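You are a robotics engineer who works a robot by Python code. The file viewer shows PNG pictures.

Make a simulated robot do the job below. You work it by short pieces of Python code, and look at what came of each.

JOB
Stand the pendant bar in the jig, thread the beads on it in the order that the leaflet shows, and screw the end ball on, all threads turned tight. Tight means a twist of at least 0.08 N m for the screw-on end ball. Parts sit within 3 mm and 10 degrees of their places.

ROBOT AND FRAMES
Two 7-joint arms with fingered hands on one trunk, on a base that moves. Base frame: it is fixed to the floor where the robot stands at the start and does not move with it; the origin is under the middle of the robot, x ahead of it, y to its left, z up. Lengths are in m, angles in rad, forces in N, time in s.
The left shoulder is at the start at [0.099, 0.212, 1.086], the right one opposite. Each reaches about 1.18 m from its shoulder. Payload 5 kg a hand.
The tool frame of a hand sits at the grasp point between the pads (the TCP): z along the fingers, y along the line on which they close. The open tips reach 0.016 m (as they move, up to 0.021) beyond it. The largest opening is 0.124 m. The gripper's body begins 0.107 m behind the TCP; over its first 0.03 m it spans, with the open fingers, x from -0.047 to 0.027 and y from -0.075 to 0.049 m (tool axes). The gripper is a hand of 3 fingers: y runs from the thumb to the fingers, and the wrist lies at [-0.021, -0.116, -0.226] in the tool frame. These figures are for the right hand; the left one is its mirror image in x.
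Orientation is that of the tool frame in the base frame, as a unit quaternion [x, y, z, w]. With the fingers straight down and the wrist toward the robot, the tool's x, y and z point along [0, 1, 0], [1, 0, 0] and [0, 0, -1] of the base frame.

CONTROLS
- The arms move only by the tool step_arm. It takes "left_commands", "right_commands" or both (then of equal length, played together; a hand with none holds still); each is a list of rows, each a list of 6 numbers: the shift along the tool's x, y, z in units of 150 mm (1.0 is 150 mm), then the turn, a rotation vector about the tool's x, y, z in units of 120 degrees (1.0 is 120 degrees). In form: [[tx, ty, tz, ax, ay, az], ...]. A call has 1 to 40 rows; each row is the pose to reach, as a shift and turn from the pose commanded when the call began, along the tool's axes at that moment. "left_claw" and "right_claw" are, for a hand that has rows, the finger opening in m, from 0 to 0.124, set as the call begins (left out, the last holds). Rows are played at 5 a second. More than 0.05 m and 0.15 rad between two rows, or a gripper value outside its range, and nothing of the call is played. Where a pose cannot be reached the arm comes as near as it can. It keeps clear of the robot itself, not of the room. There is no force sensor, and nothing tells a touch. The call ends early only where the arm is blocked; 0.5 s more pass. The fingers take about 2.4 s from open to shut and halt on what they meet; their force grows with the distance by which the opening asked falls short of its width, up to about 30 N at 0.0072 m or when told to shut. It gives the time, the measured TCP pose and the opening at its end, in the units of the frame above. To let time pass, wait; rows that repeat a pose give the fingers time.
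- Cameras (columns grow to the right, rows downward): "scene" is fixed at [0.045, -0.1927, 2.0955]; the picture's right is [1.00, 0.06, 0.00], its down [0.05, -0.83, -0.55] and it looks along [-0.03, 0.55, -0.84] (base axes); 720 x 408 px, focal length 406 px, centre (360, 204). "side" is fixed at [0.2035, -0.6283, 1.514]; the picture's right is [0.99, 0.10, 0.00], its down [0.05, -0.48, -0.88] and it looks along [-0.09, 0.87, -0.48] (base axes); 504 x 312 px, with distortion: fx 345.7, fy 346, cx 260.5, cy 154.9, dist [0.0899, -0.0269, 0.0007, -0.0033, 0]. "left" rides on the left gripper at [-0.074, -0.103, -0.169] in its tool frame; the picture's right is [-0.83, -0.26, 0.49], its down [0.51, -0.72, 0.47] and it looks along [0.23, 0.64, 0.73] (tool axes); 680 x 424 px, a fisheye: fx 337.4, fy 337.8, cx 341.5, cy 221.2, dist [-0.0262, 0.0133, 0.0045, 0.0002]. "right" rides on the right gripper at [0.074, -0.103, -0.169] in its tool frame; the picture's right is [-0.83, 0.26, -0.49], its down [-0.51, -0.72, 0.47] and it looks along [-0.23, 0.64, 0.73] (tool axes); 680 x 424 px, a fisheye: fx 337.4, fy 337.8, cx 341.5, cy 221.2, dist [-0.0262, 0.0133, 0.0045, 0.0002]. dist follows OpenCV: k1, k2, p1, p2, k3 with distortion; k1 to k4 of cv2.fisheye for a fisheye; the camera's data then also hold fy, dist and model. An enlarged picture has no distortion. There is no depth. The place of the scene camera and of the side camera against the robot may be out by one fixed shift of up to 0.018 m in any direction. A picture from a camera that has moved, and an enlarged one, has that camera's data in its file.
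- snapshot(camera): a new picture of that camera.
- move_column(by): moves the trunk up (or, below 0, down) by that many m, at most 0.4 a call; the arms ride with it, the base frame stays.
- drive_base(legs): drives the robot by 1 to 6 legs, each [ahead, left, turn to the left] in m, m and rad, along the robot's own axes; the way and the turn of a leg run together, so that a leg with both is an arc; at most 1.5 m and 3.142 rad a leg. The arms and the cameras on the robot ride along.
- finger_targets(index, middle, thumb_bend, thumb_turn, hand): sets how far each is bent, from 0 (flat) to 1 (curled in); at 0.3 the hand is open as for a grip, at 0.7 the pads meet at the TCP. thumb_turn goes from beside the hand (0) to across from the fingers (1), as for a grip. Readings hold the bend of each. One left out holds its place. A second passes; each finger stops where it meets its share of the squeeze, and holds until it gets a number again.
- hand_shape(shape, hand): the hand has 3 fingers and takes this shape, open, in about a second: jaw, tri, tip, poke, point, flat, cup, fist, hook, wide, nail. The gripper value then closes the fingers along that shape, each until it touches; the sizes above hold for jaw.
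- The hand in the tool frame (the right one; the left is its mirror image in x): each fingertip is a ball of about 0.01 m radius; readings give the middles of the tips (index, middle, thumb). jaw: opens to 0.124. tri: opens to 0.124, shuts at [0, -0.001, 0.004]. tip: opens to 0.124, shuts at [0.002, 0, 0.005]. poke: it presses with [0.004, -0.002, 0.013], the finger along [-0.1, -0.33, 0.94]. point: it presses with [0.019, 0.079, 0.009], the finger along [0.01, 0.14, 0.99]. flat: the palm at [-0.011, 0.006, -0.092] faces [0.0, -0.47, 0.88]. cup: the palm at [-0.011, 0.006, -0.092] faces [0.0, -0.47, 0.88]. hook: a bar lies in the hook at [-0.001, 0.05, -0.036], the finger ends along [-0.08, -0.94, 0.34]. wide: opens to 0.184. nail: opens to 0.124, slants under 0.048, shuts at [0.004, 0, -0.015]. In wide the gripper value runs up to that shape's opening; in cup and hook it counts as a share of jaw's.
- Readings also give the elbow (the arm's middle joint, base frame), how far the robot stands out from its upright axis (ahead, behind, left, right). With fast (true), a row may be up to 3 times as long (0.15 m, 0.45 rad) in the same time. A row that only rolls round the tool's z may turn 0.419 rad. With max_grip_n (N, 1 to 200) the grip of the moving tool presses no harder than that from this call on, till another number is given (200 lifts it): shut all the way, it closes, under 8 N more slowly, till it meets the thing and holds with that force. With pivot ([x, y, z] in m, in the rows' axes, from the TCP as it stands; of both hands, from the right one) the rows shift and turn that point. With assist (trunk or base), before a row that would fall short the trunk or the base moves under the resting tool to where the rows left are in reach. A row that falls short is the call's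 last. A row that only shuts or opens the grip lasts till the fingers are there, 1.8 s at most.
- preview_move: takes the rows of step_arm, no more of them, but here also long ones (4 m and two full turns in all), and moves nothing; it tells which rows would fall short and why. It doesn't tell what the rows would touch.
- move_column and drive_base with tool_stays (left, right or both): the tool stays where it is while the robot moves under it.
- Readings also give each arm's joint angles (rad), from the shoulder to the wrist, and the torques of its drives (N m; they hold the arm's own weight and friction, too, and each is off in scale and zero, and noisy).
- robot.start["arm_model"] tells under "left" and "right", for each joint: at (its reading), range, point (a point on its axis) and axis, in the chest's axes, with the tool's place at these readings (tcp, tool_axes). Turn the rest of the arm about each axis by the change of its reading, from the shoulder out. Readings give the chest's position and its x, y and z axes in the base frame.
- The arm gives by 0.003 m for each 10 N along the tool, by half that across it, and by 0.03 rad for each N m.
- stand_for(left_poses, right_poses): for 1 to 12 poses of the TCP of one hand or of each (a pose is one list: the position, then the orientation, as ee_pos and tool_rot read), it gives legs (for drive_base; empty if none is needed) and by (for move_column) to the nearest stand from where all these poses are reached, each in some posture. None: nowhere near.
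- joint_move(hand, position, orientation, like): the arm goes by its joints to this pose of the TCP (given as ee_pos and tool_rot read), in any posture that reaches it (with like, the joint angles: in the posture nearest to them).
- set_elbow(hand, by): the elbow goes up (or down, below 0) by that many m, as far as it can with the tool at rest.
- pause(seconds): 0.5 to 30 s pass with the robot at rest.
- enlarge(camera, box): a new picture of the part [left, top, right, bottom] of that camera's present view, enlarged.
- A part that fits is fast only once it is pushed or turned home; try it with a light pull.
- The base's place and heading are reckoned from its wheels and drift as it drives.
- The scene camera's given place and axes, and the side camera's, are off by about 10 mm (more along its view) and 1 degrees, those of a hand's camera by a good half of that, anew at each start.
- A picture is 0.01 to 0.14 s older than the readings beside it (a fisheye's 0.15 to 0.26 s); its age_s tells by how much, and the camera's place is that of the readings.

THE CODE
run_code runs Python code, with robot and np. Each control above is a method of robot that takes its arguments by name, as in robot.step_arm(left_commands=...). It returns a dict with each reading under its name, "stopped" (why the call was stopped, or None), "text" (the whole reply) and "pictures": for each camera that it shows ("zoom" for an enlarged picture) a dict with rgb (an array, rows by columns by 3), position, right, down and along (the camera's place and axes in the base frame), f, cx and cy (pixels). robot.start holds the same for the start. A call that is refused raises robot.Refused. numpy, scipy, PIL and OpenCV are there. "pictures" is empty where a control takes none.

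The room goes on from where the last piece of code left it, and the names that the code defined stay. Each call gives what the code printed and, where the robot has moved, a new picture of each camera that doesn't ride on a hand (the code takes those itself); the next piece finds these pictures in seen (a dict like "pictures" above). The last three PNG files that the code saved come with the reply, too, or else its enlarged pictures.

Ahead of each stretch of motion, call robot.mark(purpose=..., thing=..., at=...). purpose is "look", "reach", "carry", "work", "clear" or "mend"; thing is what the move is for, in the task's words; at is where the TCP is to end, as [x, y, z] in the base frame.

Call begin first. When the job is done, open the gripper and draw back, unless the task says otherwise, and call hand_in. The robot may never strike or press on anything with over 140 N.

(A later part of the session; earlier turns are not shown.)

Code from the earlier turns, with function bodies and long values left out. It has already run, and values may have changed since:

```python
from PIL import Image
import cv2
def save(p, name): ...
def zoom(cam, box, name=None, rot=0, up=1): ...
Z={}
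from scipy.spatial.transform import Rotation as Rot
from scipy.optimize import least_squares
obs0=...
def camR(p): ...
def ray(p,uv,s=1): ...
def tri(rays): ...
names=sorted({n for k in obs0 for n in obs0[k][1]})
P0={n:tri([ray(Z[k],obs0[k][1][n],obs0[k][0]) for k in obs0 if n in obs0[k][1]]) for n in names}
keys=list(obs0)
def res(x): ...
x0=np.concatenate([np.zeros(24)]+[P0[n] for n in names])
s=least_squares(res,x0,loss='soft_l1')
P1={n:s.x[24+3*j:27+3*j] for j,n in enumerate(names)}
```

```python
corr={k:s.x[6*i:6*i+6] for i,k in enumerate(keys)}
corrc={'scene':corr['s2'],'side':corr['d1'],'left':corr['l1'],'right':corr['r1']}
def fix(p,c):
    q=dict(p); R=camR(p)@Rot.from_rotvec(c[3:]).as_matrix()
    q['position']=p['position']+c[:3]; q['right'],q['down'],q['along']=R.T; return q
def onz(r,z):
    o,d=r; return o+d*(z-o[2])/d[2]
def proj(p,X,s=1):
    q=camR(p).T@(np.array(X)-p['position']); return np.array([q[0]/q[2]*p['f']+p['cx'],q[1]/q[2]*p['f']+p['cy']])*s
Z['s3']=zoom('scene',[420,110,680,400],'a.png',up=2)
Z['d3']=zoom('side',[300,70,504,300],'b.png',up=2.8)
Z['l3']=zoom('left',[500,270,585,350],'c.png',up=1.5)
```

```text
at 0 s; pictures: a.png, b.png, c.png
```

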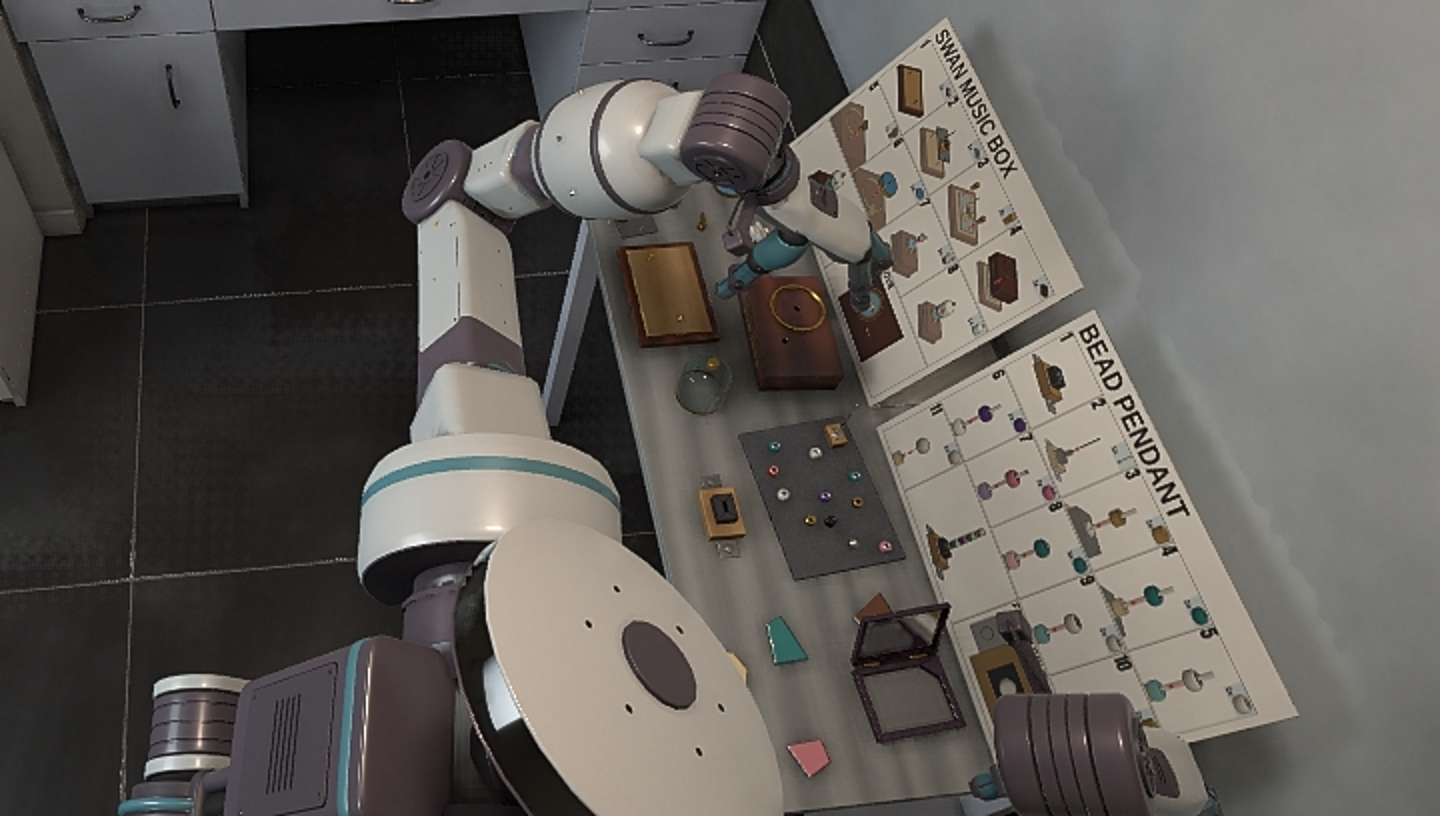

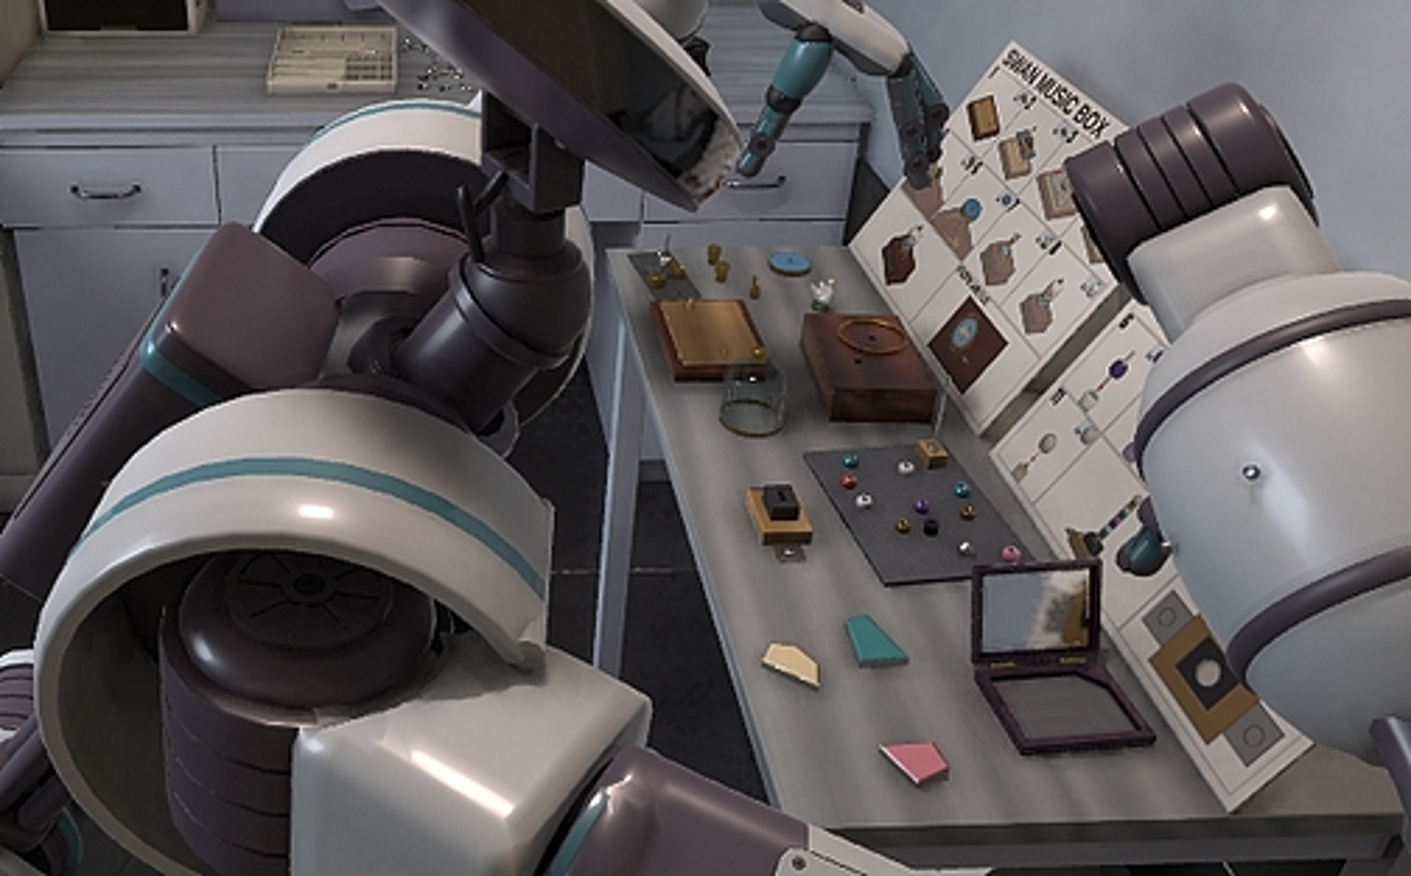

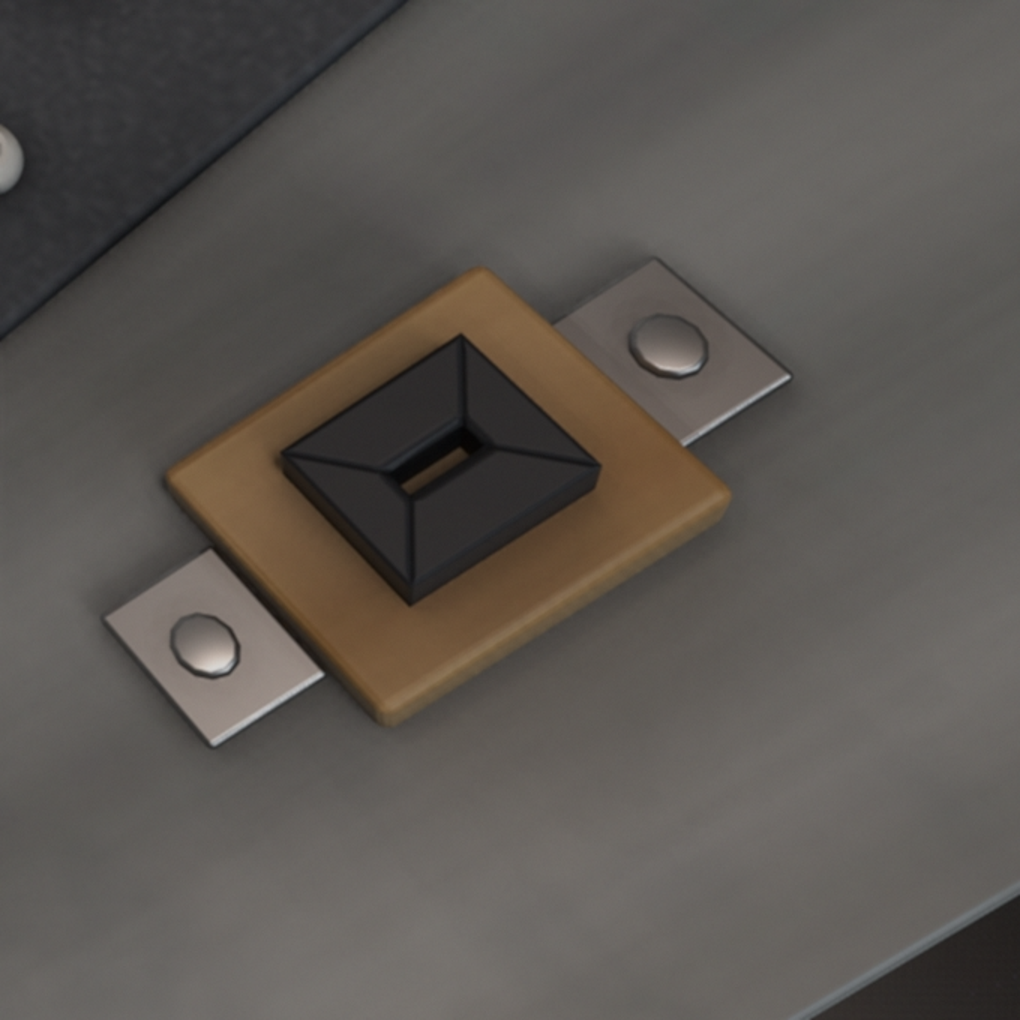

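```python
S3=fix(Z['s3'],corrc['scene']); D3=fix(Z['d3'],corrc['side']); L3=fix(Z['l3'],corrc['left']); L2=fix(Z['l2'],corrc['left']); L1=fix(Z['l1'],corrc['left'])
def t2(a,b): return tri([ray(S3,a,2),ray(D3,b,2.8)])
print('swanTL',t2((946,17),(1010,41)))
print('swanBR',t2((872,406),(981,436)))
print('beadBL',t2((877,428),(990,455)))
print('dome knob',t2((712,365),(760,353)))
print('box top corners',t2((760,375),(834,391)),t2((843,375),(939,391)))
print('mirror lid',t2((862,621),(974,567)),t2((950,604),(1101,561)))
print('bead BR',onz(ray(D3,(1230,812),2.8),0.772))
lp=robot.start['pictures']['left']
def fish_ray(p,uv):
    K=np.array([[p['f'],0,p['cx']],[0,p['fy'],p['cy']],[0,0,1]])
    x=cv2.fisheye.undistortPoints(np.array([[uv]],float),K,np.array(p['dist']))[0,0]
    d=camR(p)@np.array([x[0],x[1],1]); return p['position'],d/np.linalg.norm(d)
print('beadTL',tri([ray(S3,(1095,310),2),fish_ray(fix(lp,corrc['left']),(279,89))]))
print('swanTR',tri([ray(S3,(1083,289),2),fish_ray(fix(lp,corrc['left']),(261,102))]))
J=[onz(ray(L3,uv,1.5),0.8013) for uv in [(283,454),(463,335),(600,466),(411,590)]]
S=[onz(ray(L3,uv,1.5),0.8013) for uv in [(384,472),(465,420),(495,447),(412,499)]]
H=[onz(ray(L2,uv,1.5),0.789) for uv in [(305,529),(460,395),(550,487),(393,624)]]
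HS=[onz(ray(L2,uv,1.5),0.789) for uv in [(367,533),(457,455),(487,486),(397,563)]]
for nm,Q in [('J',J),('S',S),('H',H),('HS',HS)]:
    Q=np.array(Q); a=(Q[1]-Q[0]+Q[2]-Q[3])/2; b=(Q[3]-Q[0]+Q[2]-Q[1])/2
    print(nm,Q.mean(0),np.linalg.norm(a),np.degrees(np.arctan2(a[1],a[0])),np.linalg.norm(b),np.degrees(np.arctan2(b[1],b[0])))
```

```text
swanTL [0.6925 0.9436 1.0296]
swanBR [0.6075 0.4976 0.7723]
beadBL [0.609  0.4668 0.7715]
dome knob [0.3858 0.5051 0.8471]
box top corners [0.4629 0.5217 0.7978] [0.5654 0.5233 0.8047]
mirror lid [0.5161 0.1921 0.8554] [0.618  0.2173 0.85  ]
bead BR [0.6716 0.0517 0.772 ]
beadTL [0.7586 0.4886 1.0373]
swanTR [0.7531 0.5174 1.0388]
J [0.3953 0.3388 0.8013] 0.03233608177981825 -81.3272007077873 0.023907490924058805 -172.25421696075622
S [0.3952 0.3385 0.8013] 0.014162747578132297 -82.20380227857105 0.0049948178047050235 -169.60147102879958
H [0.5495 0.4471 0.789 ] 0.026186283060835338 -76.1951220999843 0.01800609710820842 -166.21949648638395
HS [0.5493 0.4471 0.789 ] 0.01504746240886695 -76.45855655657209 0.00596110234578549 -165.36934388019336
at 0 s; pictures: none, as the robot has not moved
```

```python
R0=np.array([[0,1,0],[1,0,0],[0,0,-1.]])   # columns: tool x,y,z
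def Ryaw(deg): return Rot.from_euler('z',deg,degrees=True).as_matrix()@R0
last=robot.start
def meas(h='left',r=None):
    r=r or last
    return np.array(r[h+'_ee_pos']),Rot.from_quat(r[h+'_tool_rot']).as_matrix()
print(repr(last['left_ee_pos']),repr(last['left_tool_rot']))
cmd={h:meas(h) for h in ('left','right')}
def row(base,p,R):
    p0,Rb=base
    return list(Rb.T@(np.array(p)-p0)/0.15)+list(Rot.from_matrix(Rb.T@R).as_rotvec()/np.radians(120))
def prev(poses,h='left'):
    r=robot.preview_move(**{h+'_commands':[row(cmd[h],p,R) for p,R in poses]}); return r
for yaw in (10,-10,-40,-70):
    r=prev([([0.549,0.447,0.92],Ryaw(yaw)),([0.549,0.447,0.81],Ryaw(yaw)),([0.549,0.447,0.87],Ryaw(yaw)),([0.395,0.339,0.87],Ryaw(yaw)),([0.395,0.339,0.82],Ryaw(yaw)),([0.395,0.339,0.91],Ryaw(yaw)),([0.587,0.305,0.78],Ryaw(yaw))])
    print(yaw,r['text'])
print(r.keys())
```

```text
[0.4225, 0.4828, 1.0615] [0.708, 0.707, 0.0, 0.0]
10 left hand would fall short: row 4, 5, 6, 7 (row 4: joint 4 at its end (1 is at the shoulder); short by 0.137 m and 0.0 rad; another posture of the arm reaches the last pose; with assist the robot looks for a place from which the rows are in reach)
left fingertips at the last pose, as now bent (base frame): [[0.658, 0.309, 0.776], [0.655, 0.334, 0.775], [0.516, 0.293, 0.778]]
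-10 left hand would fall short: row 4, 5, 6, 7 (row 4: joint 4 at its end (1 is at the shoulder); short by 0.107 m and 0.0 rad; another posture of the arm reaches the last pose; with assist the robot looks for a place from which the rows are in reach)
left fingertips at the last pose, as now bent (base frame): [[0.655, 0.285, 0.776], [0.66, 0.309, 0.775], [0.516, 0.318, 0.778]]
-40 left hand would fall short: row 4, 5, 6, 7 (row 4: joint 4 at its end (1 is at the shoulder); short by 0.045 m and 0.0 rad; another posture of the arm reaches the last pose; with assist the robot looks for a place from which the rows are in reach)
left fingertips at the last pose, as now bent (base frame): [[0.635, 0.253, 0.776], [0.652, 0.272, 0.775], [0.531, 0.352, 0.778]]
-70 every row is in reach
left fingertips at the last pose, as now bent (base frame): [[0.603, 0.236, 0.776], [0.626, 0.244, 0.775], [0.562, 0.374, 0.778]]
dict_keys(['stopped', 'text', 'every row is in reach', 'left fingertips at the last pose, as now bent (base frame)', 'pictures'])
at 0 s; pictures: scene, side
```

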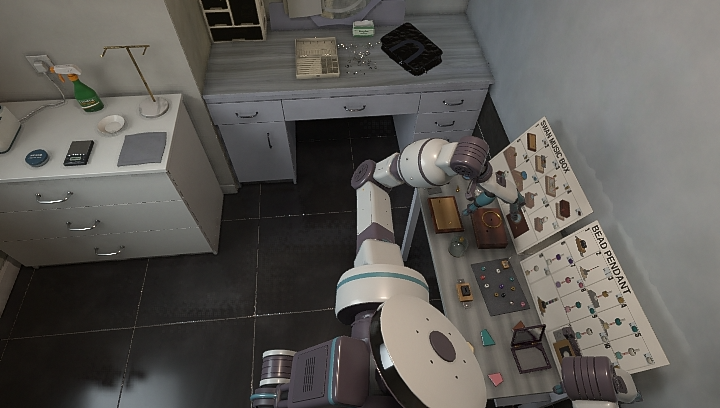

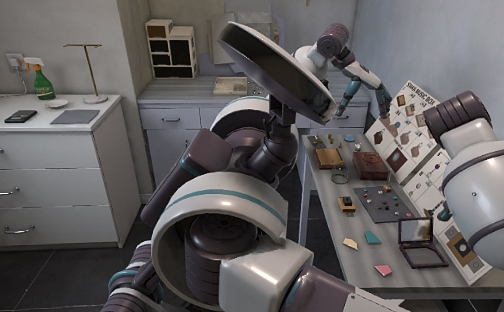

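```python
def short(r): return r['text'].split('\n')[0][:230]
for dx,dy in [(0.15,0),(0.2,0),(0.25,0),(0.3,0),(0.25,-0.1)]:
    o=np.array([dx,dy,0]); yaw=0
    r=prev([(o+[0.549,0.447,0.92],Ryaw(yaw)),(o+[0.549,0.447,0.81],Ryaw(yaw)),(o+[0.549,0.447,0.87],Ryaw(yaw)),(o+[0.395,0.339,0.87],Ryaw(yaw)),(o+[0.395,0.339,0.82],Ryaw(yaw)),(o+[0.395,0.339,0.91],Ryaw(yaw)),(o+[0.587,0.305,0.77],Ryaw(-60)),(o+[0.587,0.305,0.77],Ryaw(20))])
    print(dx,dy,short(r))
    r=prev([(o+[0.395,0.339,0.88],Ryaw(y)) for y in range(0,-181,-15)]); print('   cw ',short(r))
    r=prev([(o+[0.395,0.339,0.88],Ryaw(y)) for y in range(0,151,15)]); print('   ccw',short(r))
```

```text
0.15 0 every row is in reach
   cw  every row is in reach
   ccw left hand would fall short: row 2, 3, 4, 10, 11 (row 2: joint 4 at its end (1 is at the shoulder); short by 0.001 m and 0.14 rad; another posture of the arm reaches the last pose; with assist the robot looks for a place from which
0.2 0 every row is in reach
   cw  every row is in reach
   ccw left hand would fall short: row 10, 11 (row 10: joint 2, 7 at its end (1 is at the shoulder); short by 0.001 m and 0.192 rad; another posture of the arm reaches the last pose; with assist the robot looks for a place from which the
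0.25 0 every row is in reach
   cw  every row is in reach
   ccw left hand would fall short: row 10, 11 (row 10: joint 2, 7 at its end (1 is at the shoulder); short by 0.001 m and 0.105 rad; another posture of the arm reaches the last pose; with assist the robot looks for a place from which the
0.3 0 every row is in reach
   cw  every row is in reach
   ccw left hand would fall short: row 11 (row 11: joint 2, 7 at its end (1 is at the shoulder); short by 0.001 m and 0.297 rad; another posture of the arm reaches the last pose; with assist the robot looks for a place from which the row
0.25 -0.1 every row is in reach
   cw  every row is in reach
   ccw left hand would fall short: row 9, 10, 11 (row 9: joint 2, 7 at its end (1 is at the shoulder); short by 0.002 m and 0.157 rad; another posture of the arm reaches the last pose; with assist the robot looks for a place from which t
at 0 s; pictures: scene, side
```

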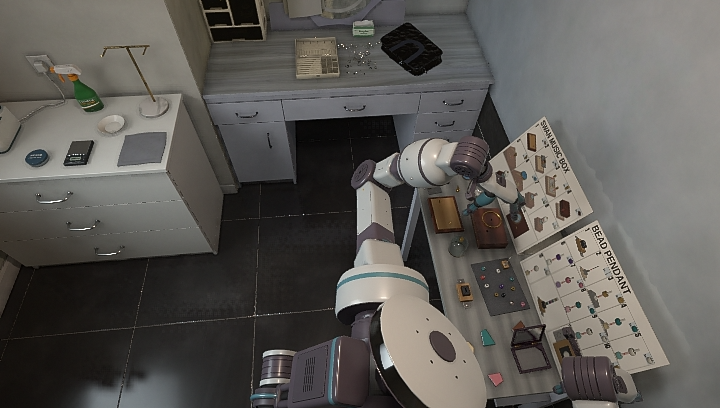

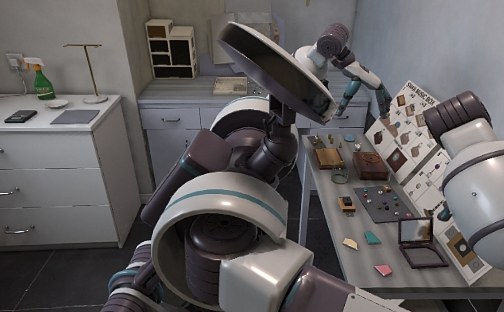

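```python
robot.mark(purpose='reach',thing='pendant bar',at=[0.4225,0.4828,1.0615])
last=robot.drive_base(legs=[[-0.25,0,0]],tool_stays='left'); print(last['text'])
last=robot.hand_shape(shape='tip',hand='left'); print(last['text'])
r=robot.snapshot(camera='right'); save(r['pictures']['right'],'a.png')
r=robot.snapshot(camera='left'); save(r['pictures']['left'],'b.png')
```

```text
clock: 5.7
left_ee_pos: [0.4266, 0.4822, 1.0613]
left_tool_rot: [0.709, 0.705, 0.001, 0.0]
left_finger_gap: 0.1236
left_shape: jaw
left_bend: [0.3, 0.3, 0.3, 0.97]
left_fingertips: [[-0.0091, 0.0708, 0.0041], [0.0159, 0.0724, 0.0052], [-0.0011, -0.0715, 0.0017]]
left_joint angles: [0.161, 1.731, 0.813, 1.943, 1.524, -1.258, 0.513]
left_joint torques: [14.7, 24.34, 16.1, -3.92, -0.42, 1.47, 0.51]
left_elbow: [-0.0762, 0.6812, 1.1638]
right_ee_pos: [0.353, 0.0042, 1.0317]
right_tool_rot: [0.709, 0.706, 0.0, 0.001]
right_finger_gap: 0.1235
right_shape: jaw
right_bend: [0.3, 0.3, 0.3, 0.97]
right_fingertips: [[0.0095, 0.0709, 0.0033], [-0.0162, 0.0725, 0.0052], [0.0003, -0.0718, 0.0026]]
right_joint angles: [2.135, 0.508, -1.065, 2.243, 1.124, -2.011, 1.475]
right_joint torques: [28.87, -3.35, 10.61, -3.29, -0.9, 0.57, 0.06]
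right_elbow: [0.2839, -0.4213, 1.0727]
trunk travel left (down, up): [-0.275, 0.288]
robot x, y, heading: [-0.2493, 0.0041, -0.009]
stands out: [0.767, 0.297, 0.763, 0.505]
chest position: [-0.1649, 0.0014, 1.0979]
chest axes: [[0.8074, -0.0037, -0.59], [0.0045, 1.0, 0.0], [0.59, -0.0026, 0.8074]]
clock: 6.6
left_ee_pos: [0.4266, 0.4822, 1.0613]
left_tool_rot: [0.708, 0.706, 0.001, 0.0]
left_finger_gap: 0.116
left_shape: tip
left_bend: [0.31, 0.9, 0.3, 0.97]
left_fingertips: [[-0.0009, 0.0715, 0.0031], [0.0127, -0.0044, -0.0515], [-0.0011, -0.0715, 0.0017]]
left_joint angles: [0.161, 1.731, 0.813, 1.944, 1.524, -1.258, 0.513]
left_joint torques: [14.26, 25.07, 15.88, -3.42, -0.39, 1.45, 0.55]
left_elbow: [-0.0762, 0.6812, 1.1638]
right_ee_pos: [0.353, 0.0041, 1.0316]
right_tool_rot: [0.709, 0.706, 0.0, 0.001]
right_finger_gap: 0.1235
right_shape: jaw
right_bend: [0.3, 0.3, 0.3, 0.97]
right_fingertips: [[0.0095, 0.0709, 0.0033], [-0.0162, 0.0725, 0.0052], [0.0003, -0.0718, 0.0026]]
right_joint angles: [2.135, 0.508, -1.065, 2.243, 1.124, -2.011, 1.475]
right_joint torques: [29.02, -3.33, 10.29, -3.91, -0.89, 0.63, 0.06]
right_elbow: [0.2839, -0.4213, 1.0727]
trunk travel left (down, up): [-0.275, 0.288]
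robot x, y, heading: [-0.2494, 0.0041, -0.009]
stands out: [0.754, 0.297, 0.763, 0.505]
chest position: [-0.1649, 0.0013, 1.0979]
chest axes: [[0.8074, -0.0036, -0.59], [0.0045, 1.0, 0.0], [0.59, -0.0027, 0.8074]]
at 7 s; pictures: scene, side, a.png, b.png
```

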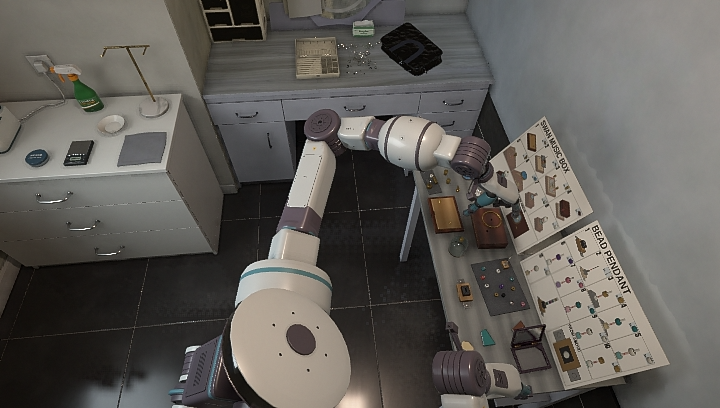

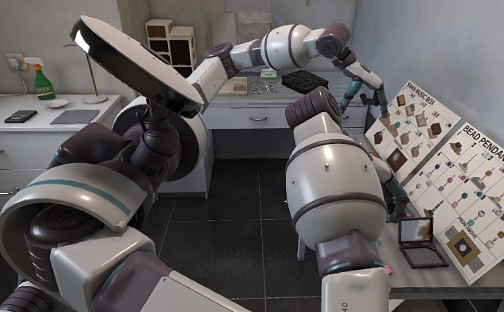

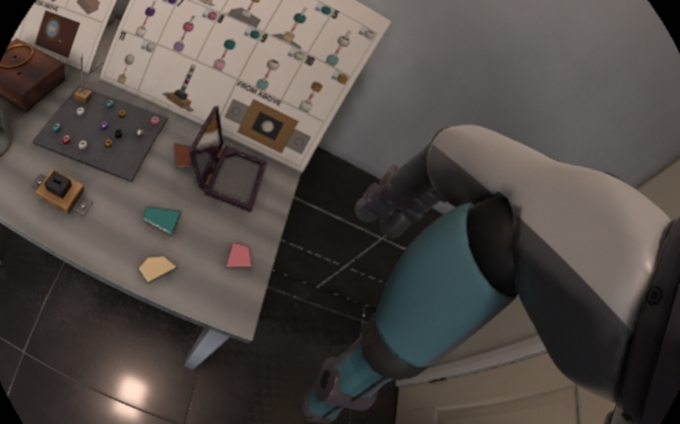

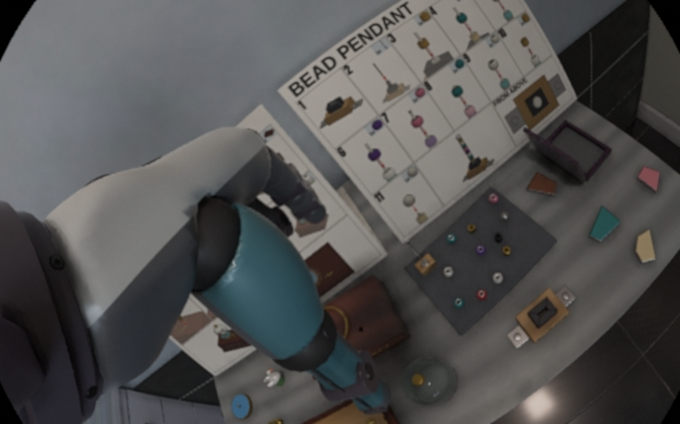

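```python
Z['l4']=zoom('left',[400,180,590,355],'a.png',up=1.8); 
Z['r4']=zoom('right',[25,50,175,215],'b.png',up=1.8)
print(Z['l4']['position'],Z['r4']['position'])
```

```text
[0.3215 0.4082 1.2307] [0.251  0.079  1.2006]
at 10 s; pictures: a.png, b.png
```

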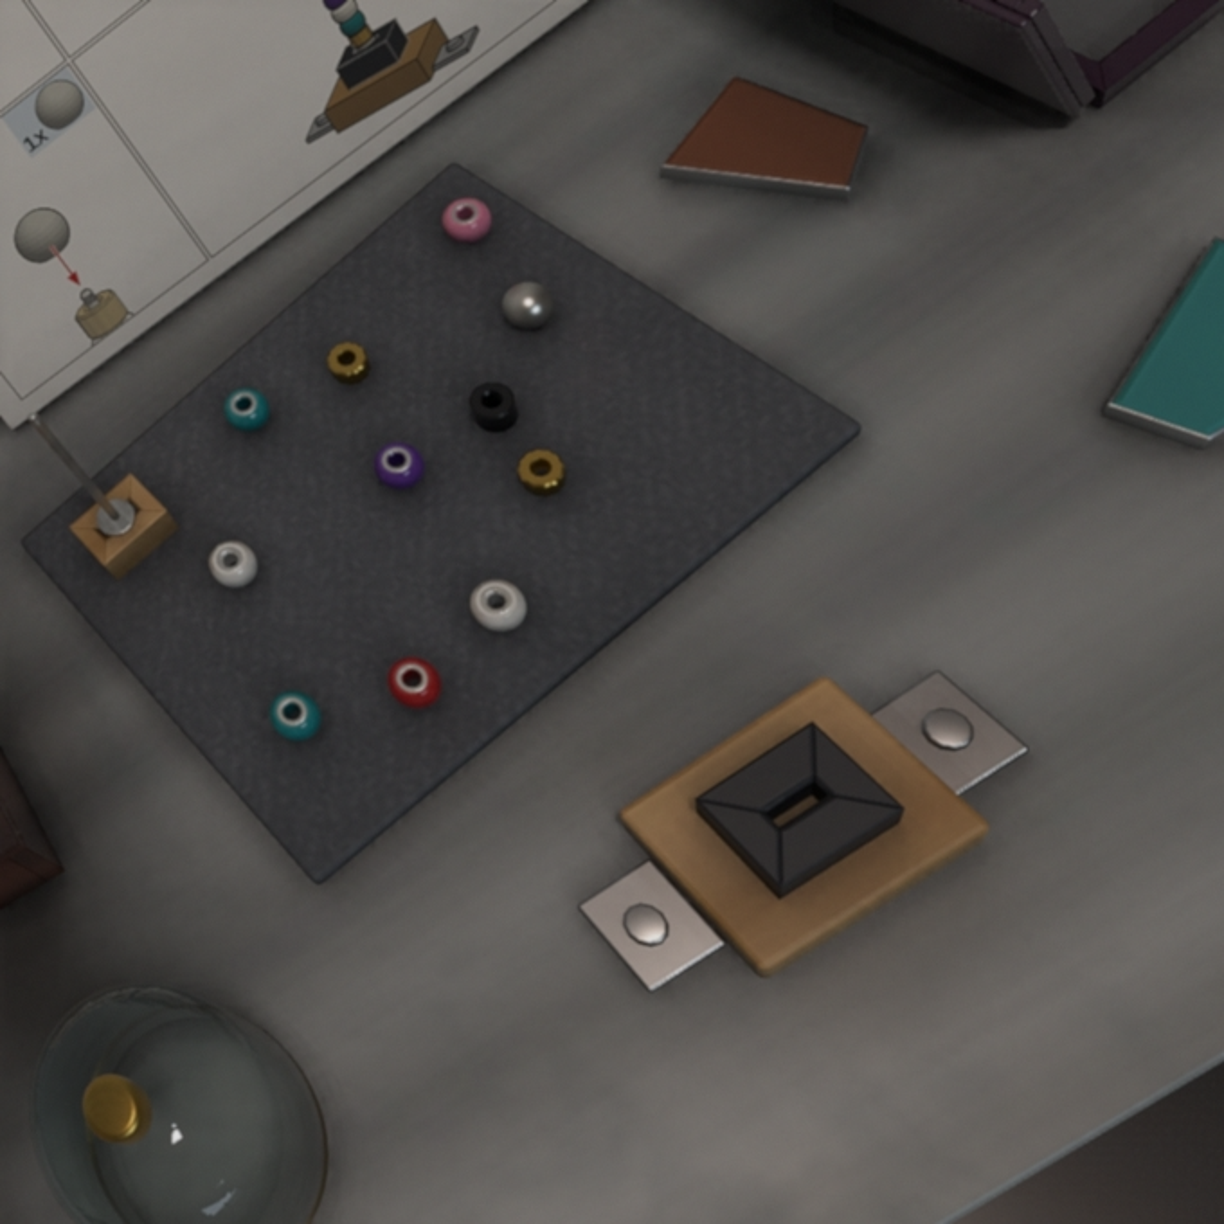

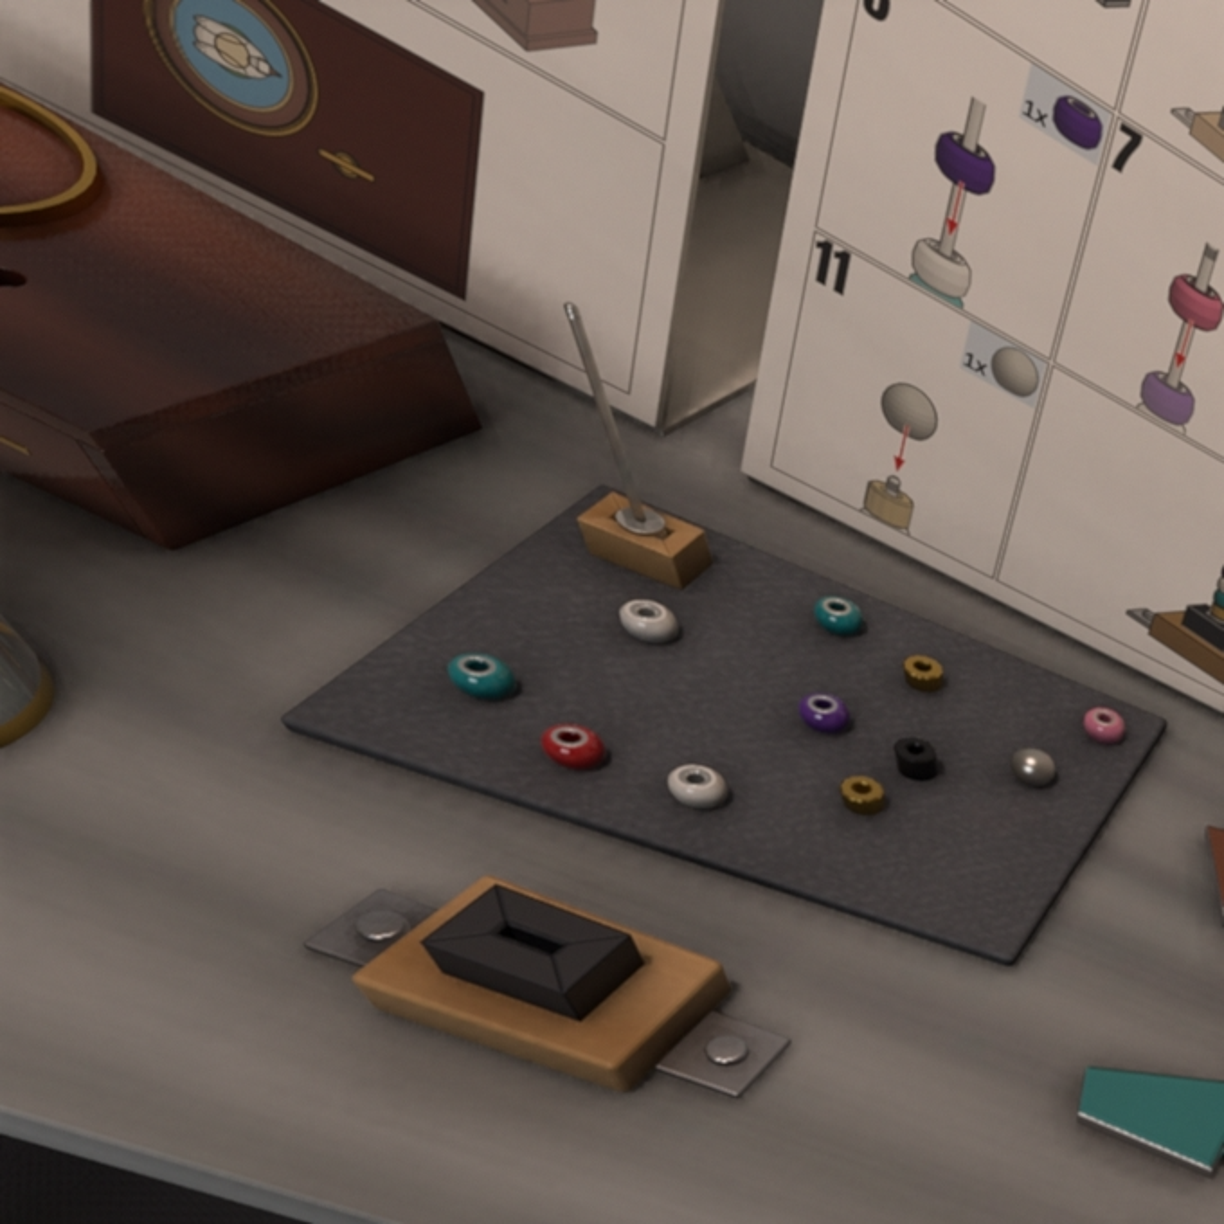

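```python
V=[]
for k,cam in [('s2','scene'),('d1','side'),('l1','left'),('r1','right')]:
    sc,ob=obs0[k]; V.append(dict(cam=cam,p=Z[k],ep=0,sig=0.8,obs={n:np.array(uv)/sc for n,uv in ob.items()}))
V[2]['obs']['j1']=np.array((775,872))/1.8
def addv(cam,p,ob,sc=1,sig=0.8): V.append(dict(cam=cam,p=p,ep=1,sig=sig,obs={n:np.array(uv,float)/sc for n,uv in ob.items()}))
addv('left',Z['l4'],dict(tealA=(293,712),red=(412,678),whiteA=(496,601),whiteB=(231,560),tealB=(244,404),purple=(396,460),goldA=(347,358),goldB=(541,467),black=(491,398),pink=(465,213),ball=(527,305),tip=(34,417),slot=(796,805),m1=(318,882),m2=(23,542),m3=(454,163),m4=(861,427),j1=(780,885),j2=(697,802),j3=(813,723),j4=(903,808),sc1=(646,924),sc2=(947,728),collar=(115,517)),1.8)
addv('right',Z['r4'],dict(tealA=(477,665),red=(569,737),whiteA=(694,777),whiteB=(645,611),tealB=(837,606),purple=(822,704),goldA=(922,666),goldB=(861,788),black=(913,749),pink=(1103,717),ball=(1034,767),tip=(571,308),slot=(530,938),m1=(284,719),m2=(603,486),m3=(1166,720),m4=(1010,958),j1=(423,943),j2=(498,886),j3=(632,933),j4=(565,993),sc1=(381,925),sc2=(726,1048),collar=(640,519)),1.8)
CAMS=['scene','side','left','right']
CC={c:np.zeros(6) for c in CAMS}; P=dict(P1); ODO=np.zeros(3)
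def campose(p,c):
    R=camR(p); U,_,Vt=np.linalg.svd(R); R=U@Vt
    return np.array(p['position'])+R@c[:3], R@Rot.from_rotvec(c[3:]).as_matrix()
def BA(verbose=True):
    global ODO
    nm=sorted({n for v in V for n in v['obs']}); idx={n:i for i,n in enumerate(nm)}
    for n in nm:
        if n not in P: P[n]=tri([ray(v['p'],v['obs'][n]) for v in V if n in v['obs']])
    nv=len(V); o1=27; o2=o1+6*nv
    def f(x,det=False):
        r=[]; X=x[o2:].reshape(-1,3); out=[]
        for i,c in enumerate(CAMS):
            sp,sr=(0.012,0.012) if i<2 else (0.0035,0.006)
            r+=[x[6*i:6*i+3]/sp,x[6*i+3:6*i+6]/sr]
        r.append(x[24:27]/[0.005,0.005,0.008])
        for k,v in enumerate(V):
            i=CAMS.index(v['cam']); e=x[o1+6*k:o1+6*k+6]
            r+=[e[:3]/0.0003,e[3:]/0.0012]
            o,R=campose(v['p'],x[6*i:6*i+6]+e)
            if v['ep']==0:
                Rz=Rot.from_euler('z',x[26]).as_matrix(); c0=np.array([0.5,0.35,0]); o=Rz@(o-c0)+c0+[x[24],x[25],0]; R=Rz@R
            q=(X[[idx[n] for n in v['obs']]]-o)@R; p=v['p']
            d=(q[:,:2]/q[:,2:]*p['f']+[p['cx'],p['cy']]-np.array(list(v['obs'].values())))
            r.append(d.ravel()/v['sig']); out.append(d)
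        return out if det else np.concatenate(r)
    x0=np.concatenate([CC[c] for c in CAMS]+[ODO,np.zeros(6*nv)]+[P[n] for n in nm])
    s=least_squares(f,x0,loss='soft_l1',x_scale=0.001)
    for i,c in enumerate(CAMS): CC[c]=s.x[6*i:6*i+6]
    ODO=s.x[24:27]
    for n in nm: P[n]=s.x[o2+3*idx[n]:o2+3*idx[n]+3]
    for k,v in enumerate(V): v['e']=s.x[o1+6*k:o1+6*k+6]
    if verbose:
        print('cost',s.cost,'odo',ODO)
        for c in CAMS: print(c,CC[c])
        for v,d in zip(V,f(s.x,True)): print(v['cam'],'rms',np.sqrt((d**2).mean()).round(2),'worst',list(v['obs'])[np.abs(d).max(1).argmax()],np.abs(d).max().round(1),v['e']*1000)
BA()
for n in P: print(n,P[n])
cmd={h:meas(h) for h in ('left','right')}
from scipy.spatial.transform import Slerp
from scipy.interpolate import make_interp_spline
def path(start,wps,v=0.15,w=0.5,nmin=3,blend=0.03):
    """rows through waypoints [(p,R)], corners rounded, eased in and out"""
    pts=[start]+[(np.array(p,float),R) for p,R in wps]
    rv=[Rot.from_matrix(R@start[1].T).as_rotvec() for p,R in pts]
    Q=np.array([np.r_[p,r*v/w] for (p,R),r in zip(pts,rv)])
    D=[Q[0]]
    for i in range(1,len(Q)-1):
        a,b=Q[i-1]-Q[i],Q[i+1]-Q[i]; la,lb=np.linalg.norm(a),np.linalg.norm(b)
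        A=Q[i]+a*min(0.5,blend/la); B=Q[i]+b*min(0.5,blend/lb)
        for t in np.linspace(0,1,12): D.append((1-t)**2*A+2*t*(1-t)*Q[i]+t*t*B)
    D.append(Q[-1]); D=np.array(D)
    L=np.r_[0,np.cumsum(np.linalg.norm(np.diff(D,axis=0),axis=1))]
    n=int(min(40,max(nmin,np.ceil(L[-1]/v*5*1.35))))
    t=np.arange(1,n+1)/n; u=0.35*t+0.65*(3*t*t-2*t**3)
    out=np.array([np.interp(u*L[-1],L,D[:,j]) for j in range(6)]).T
    return [(q[:3],Rot.from_rotvec(q[3:]*w/v).as_matrix()@start[1]) for q in out]
def play(poses,claw=None,h='left',**kw):
    global last
    a={h+'_commands':[[float(x) for x in row(cmd[h],p,R)] for p,R in poses]}
    if claw is not None: a[h+'_claw']=claw
    last=robot.step_arm(**a,**kw)
    cmd[h]=(np.array(poses[-1][0]),poses[-1][1])
    p,R=meas(h)
    print('t',last['clock'],'stopped',last['stopped'],'pos',p,'err mm',(p-cmd[h][0])*1000,'rot err mrad',Rot.from_matrix(R@cmd[h][1].T).as_rotvec()*1000,'gap',last[h+'_finger_gap'],'tips',last[h+'_fingertips'])
    if 'short' in last['text'] or last['stopped']: print(last['text'])
    return last
def go(wps,claw=None,h='left',v=0.15,w=0.5,nmin=3,blend=0.03,**kw):
    return play(path(cmd[h],wps,v,w,nmin,blend),claw,h,**kw)
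tgt=np.r_[P['tip'][:2],0.897]
robot.mark(purpose='reach',thing='pendant bar',at=[float(tgt[0]),float(tgt[1]),0.836])
go([(tgt+[0,0,0.04],Ryaw(-20)),(tgt,Ryaw(-20))],claw=0.026)
r=robot.snapshot(camera='left'); save(r['pictures']['left'],'b.png'); print(last['text'])
```

```text
cost 34.46197269302684 odo [ 0.0017 -0.0008 -0.0035]
scene [-0.003   0.0063  0.0193  0.0064  0.0271  0.0076]
side [ 0.0053 -0.0019  0.0117 -0.0177 -0.0055 -0.0051]
left [ 0.0012 -0.0034 -0.0032 -0.0003  0.0078  0.0065]
right [-0.0027 -0.0004  0.0004  0.0024 -0.     -0.0038]
scene rms 0.38 worst j2 1.2 [-0.0018  0.0035  0.0064  0.0566  0.1102  0.064 ]
side rms 0.51 worst j2 2.0 [ 0.003  -0.0012  0.0052 -0.0996 -0.0501 -0.047 ]
left rms 0.34 worst j2 1.2 [ 0.0088 -0.0162 -0.1168 -0.256   0.2395 -0.0874]
right rms 0.53 worst purple 1.7 [-0.0133 -0.0609  0.0408 -0.0886  0.2619  0.5835]
left rms 0.27 worst black 0.7 [-0.0006 -0.0018  0.0962  0.2425 -0.0448  0.2703]
right rms 0.47 worst m4 1.6 [-0.0024  0.058  -0.038   0.1797 -0.262  -0.7789]
ball [0.5487 0.3049 0.7899]
black [0.5251 0.3307 0.7957]
collar [0.5481 0.4418 0.7998]
goldA [0.5615 0.356  0.7924]
goldB [0.5015 0.3313 0.7926]
j1 [0.3831 0.35   0.8092]
j2 [0.4059 0.3534 0.8083]
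j3 [0.4105 0.3221 0.8093]
j4 [0.3872 0.319  0.809 ]
m1 [0.4317 0.4425 0.7823]
m2 [0.566  0.4744 0.7821]
m3 [0.6091 0.2917 0.7835]
m4 [0.4749 0.2601 0.7832]
pink [0.5846 0.3019 0.7936]
purple [0.5238 0.3618 0.7927]
red [0.4654 0.3923 0.7932]
sc1 [0.3908 0.3774 0.7833]
sc2 [0.4024 0.2944 0.7838]
slot [0.3965 0.3364 0.8086]
tealA [0.4721 0.425  0.7927]
tealB [0.5646 0.3897 0.7931]
tip [0.5479 0.4419 0.8743]
whiteA [0.4739 0.3623 0.7928]
whiteB [0.5207 0.418  0.793 ]
t 13.2 stopped None pos [0.5485 0.4399 0.8978] err mm [ 0.5504 -1.9707  0.8   ] rot err mrad [-0.6559  4.4232  0.8682] gap 0.0247 tips [[-0.0018, 0.0215, 0.0056], [0.0128, -0.0049, -0.0549], [-0.0003, -0.0232, 0.0039]]
clock: 13.2
left_ee_pos: [0.5485, 0.4399, 0.8978]
left_tool_rot: [0.819, 0.574, -0.002, -0.001]
left_finger_gap: 0.0247
left_shape: tip
left_bend: [0.61, 0.93, 0.63, 1.0]
left_fingertips: [[-0.0018, 0.0215, 0.0056], [0.0128, -0.0049, -0.0549], [-0.0003, -0.0232, 0.0039]]
left_joint angles: [-0.246, 1.981, 0.747, 1.698, 1.758, -0.731, 0.087]
left_joint torques: [20.72, 16.93, 16.98, -4.02, 0.08, 1.53, 0.57]
left_elbow: [0.0344, 0.6406, 1.2019]
right_ee_pos: [0.353, 0.0041, 1.0317]
right_tool_rot: [0.709, 0.706, 0.0, 0.001]
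right_finger_gap: 0.1235
right_shape: jaw
right_bend: [0.3, 0.3, 0.3, 0.97]
right_fingertips: [[0.0095, 0.0709, 0.0033], [-0.0162, 0.0725, 0.0052], [0.0003, -0.0718, 0.0026]]
right_joint angles: [2.136, 0.508, -1.065, 2.243, 1.124, -2.011, 1.475]
right_joint torques: [28.36, -3.16, 10.42, -3.62, -0.89, 0.62, 0.0]
right_elbow: [0.2839, -0.4213, 1.0727]
left joints allow a turn about the tool's z of: [2.793, -2.967]
trunk travel left (down, up): [-0.275, 0.288]
robot x, y, heading: [-0.2493, 0.0041, -0.009]
stands out: [0.853, 0.297, 0.729, 0.505]
chest position: [-0.1648, 0.0013, 1.0979]
chest axes: [[0.8074, -0.0036, -0.59], [0.0045, 1.0, 0.0], [0.59, -0.0027, 0.8074]]
at 13 s; pictures: scene, side, b.png
```

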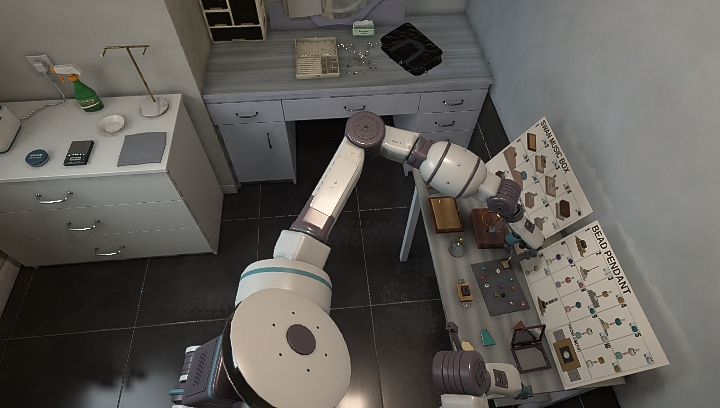

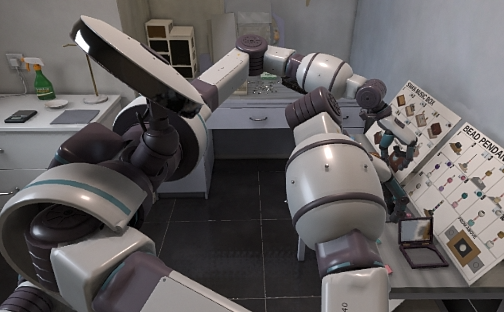

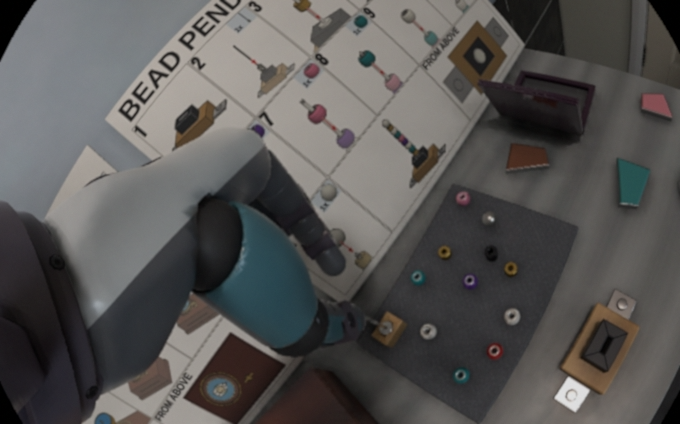

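```python
SNAP={}
def snap(cam):
    p=robot.snapshot(camera=cam)['pictures'][cam]; SNAP[cam]=p; return p
def rawproj(p,cam,X):
    o,R=campose(p,CC[cam]); q=(np.atleast_2d(X)-o)@R
    if p.get('model')=='fisheye':
        r=np.hypot(q[:,0],q[:,1]); th=np.arctan2(r,q[:,2]); k=p['dist']
        td=th*(1+k[0]*th**2+k[1]*th**4+k[2]*th**6+k[3]*th**8)
        return np.c_[p['f']*td*q[:,0]/r+p['cx'],p['fy']*td*q[:,1]/r+p['cy']]
    return q[:,:2]/q[:,2:]*p['f']+[p['cx'],p['cy']]
def look(cam,X,half,name=None,N=800,fresh=True):
    """enlarged picture re-aimed at X (upright, no skew); returns a picture dict in the camera's nominal pose"""
    p=snap(cam) if fresh or cam not in SNAP else SNAP[cam]
    o,R=campose(p,CC[cam]); X=np.array(X,float); d=X-o; L=np.linalg.norm(d); a=d/L
    rt=np.cross(a,[0,0,1]); rt/=np.linalg.norm(rt); dn=np.cross(a,rt)
    uv=rawproj(p,cam,[X+half*(i*rt+j*dn) for i,j in [(1,0),(-1,0),(0,1),(0,-1),(.75,.75),(-.75,.75),(.75,-.75),(-.75,-.75)]])
    H,W=p['rgb'].shape[:2]
    box=[max(0,np.floor(uv[:,0].min())),max(0,np.floor(uv[:,1].min())),min(W,np.ceil(uv[:,0].max())),min(H,np.ceil(uv[:,1].max()))]
    z=robot.enlarge(camera=cam,box=[int(b) for b in box])['pictures']['zoom']
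    o,R=campose(z,CC[cam]); Rv=np.array([rt,dn,a]).T; f=N/2*L/half
    Kz=np.array([[z['f'],0,z['cx']-.5],[0,z['f'],z['cy']-.5],[0,0,1]]); Kv=np.array([[f,0,N/2-.5],[0,f,N/2-.5],[0,0,1]])
    Hm=Kz@R.T@Rv@np.linalg.inv(Kv)
    im=cv2.warpPerspective(z['rgb'],Hm,(N,N),flags=cv2.INTER_CUBIC|cv2.WARP_INVERSE_MAP)
    out=dict(rgb=im,position=o,right=rt,down=dn,along=a,f=f,cx=N/2,cy=N/2,z=z,H=Hm,cam=cam,mmpx=half*2000/N)
    if name: Image.fromarray(im).save(name)
    return out
def tozoom(v,uv):
    q=v['H']@np.array([uv[0]-.5,uv[1]-.5,1]); return q[:2]/q[2]+.5
def gam(im,g=0.65): return (255*(im/255.)**g).astype(np.uint8)
def show(vs,name,marks=None,g=0.7):
    ims=[]
    for v in vs:
        im=gam(v['rgb'],g).copy()
        for X in (marks or []):
            u=proj(v,X)-.5; cv2.drawMarker(im,(int(round(u[0])),int(round(u[1]))),(255,0,0),cv2.MARKER_CROSS,9,1)
        ims.append(im)
    Image.fromarray(np.hstack(ims)).save(name)
def tips(h='left'):
    p,R=meas(h); return [p+R@np.array(t) for t in last[h+'_fingertips']]
Z['l5']=zoom('left',[355,175,645,420],'a.png',up=1.8)
vl=look('left',(tips()[0]+tips()[2])/2-[0,0,0.01],0.045); vr=look('right',(tips()[0]+tips()[2])/2-[0,0,0.01],0.045)
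show([vl,vr],'b.png',[tips()[0],tips()[2],P['tip']])
```

```text
at 13 s; pictures: a.png, b.png
```

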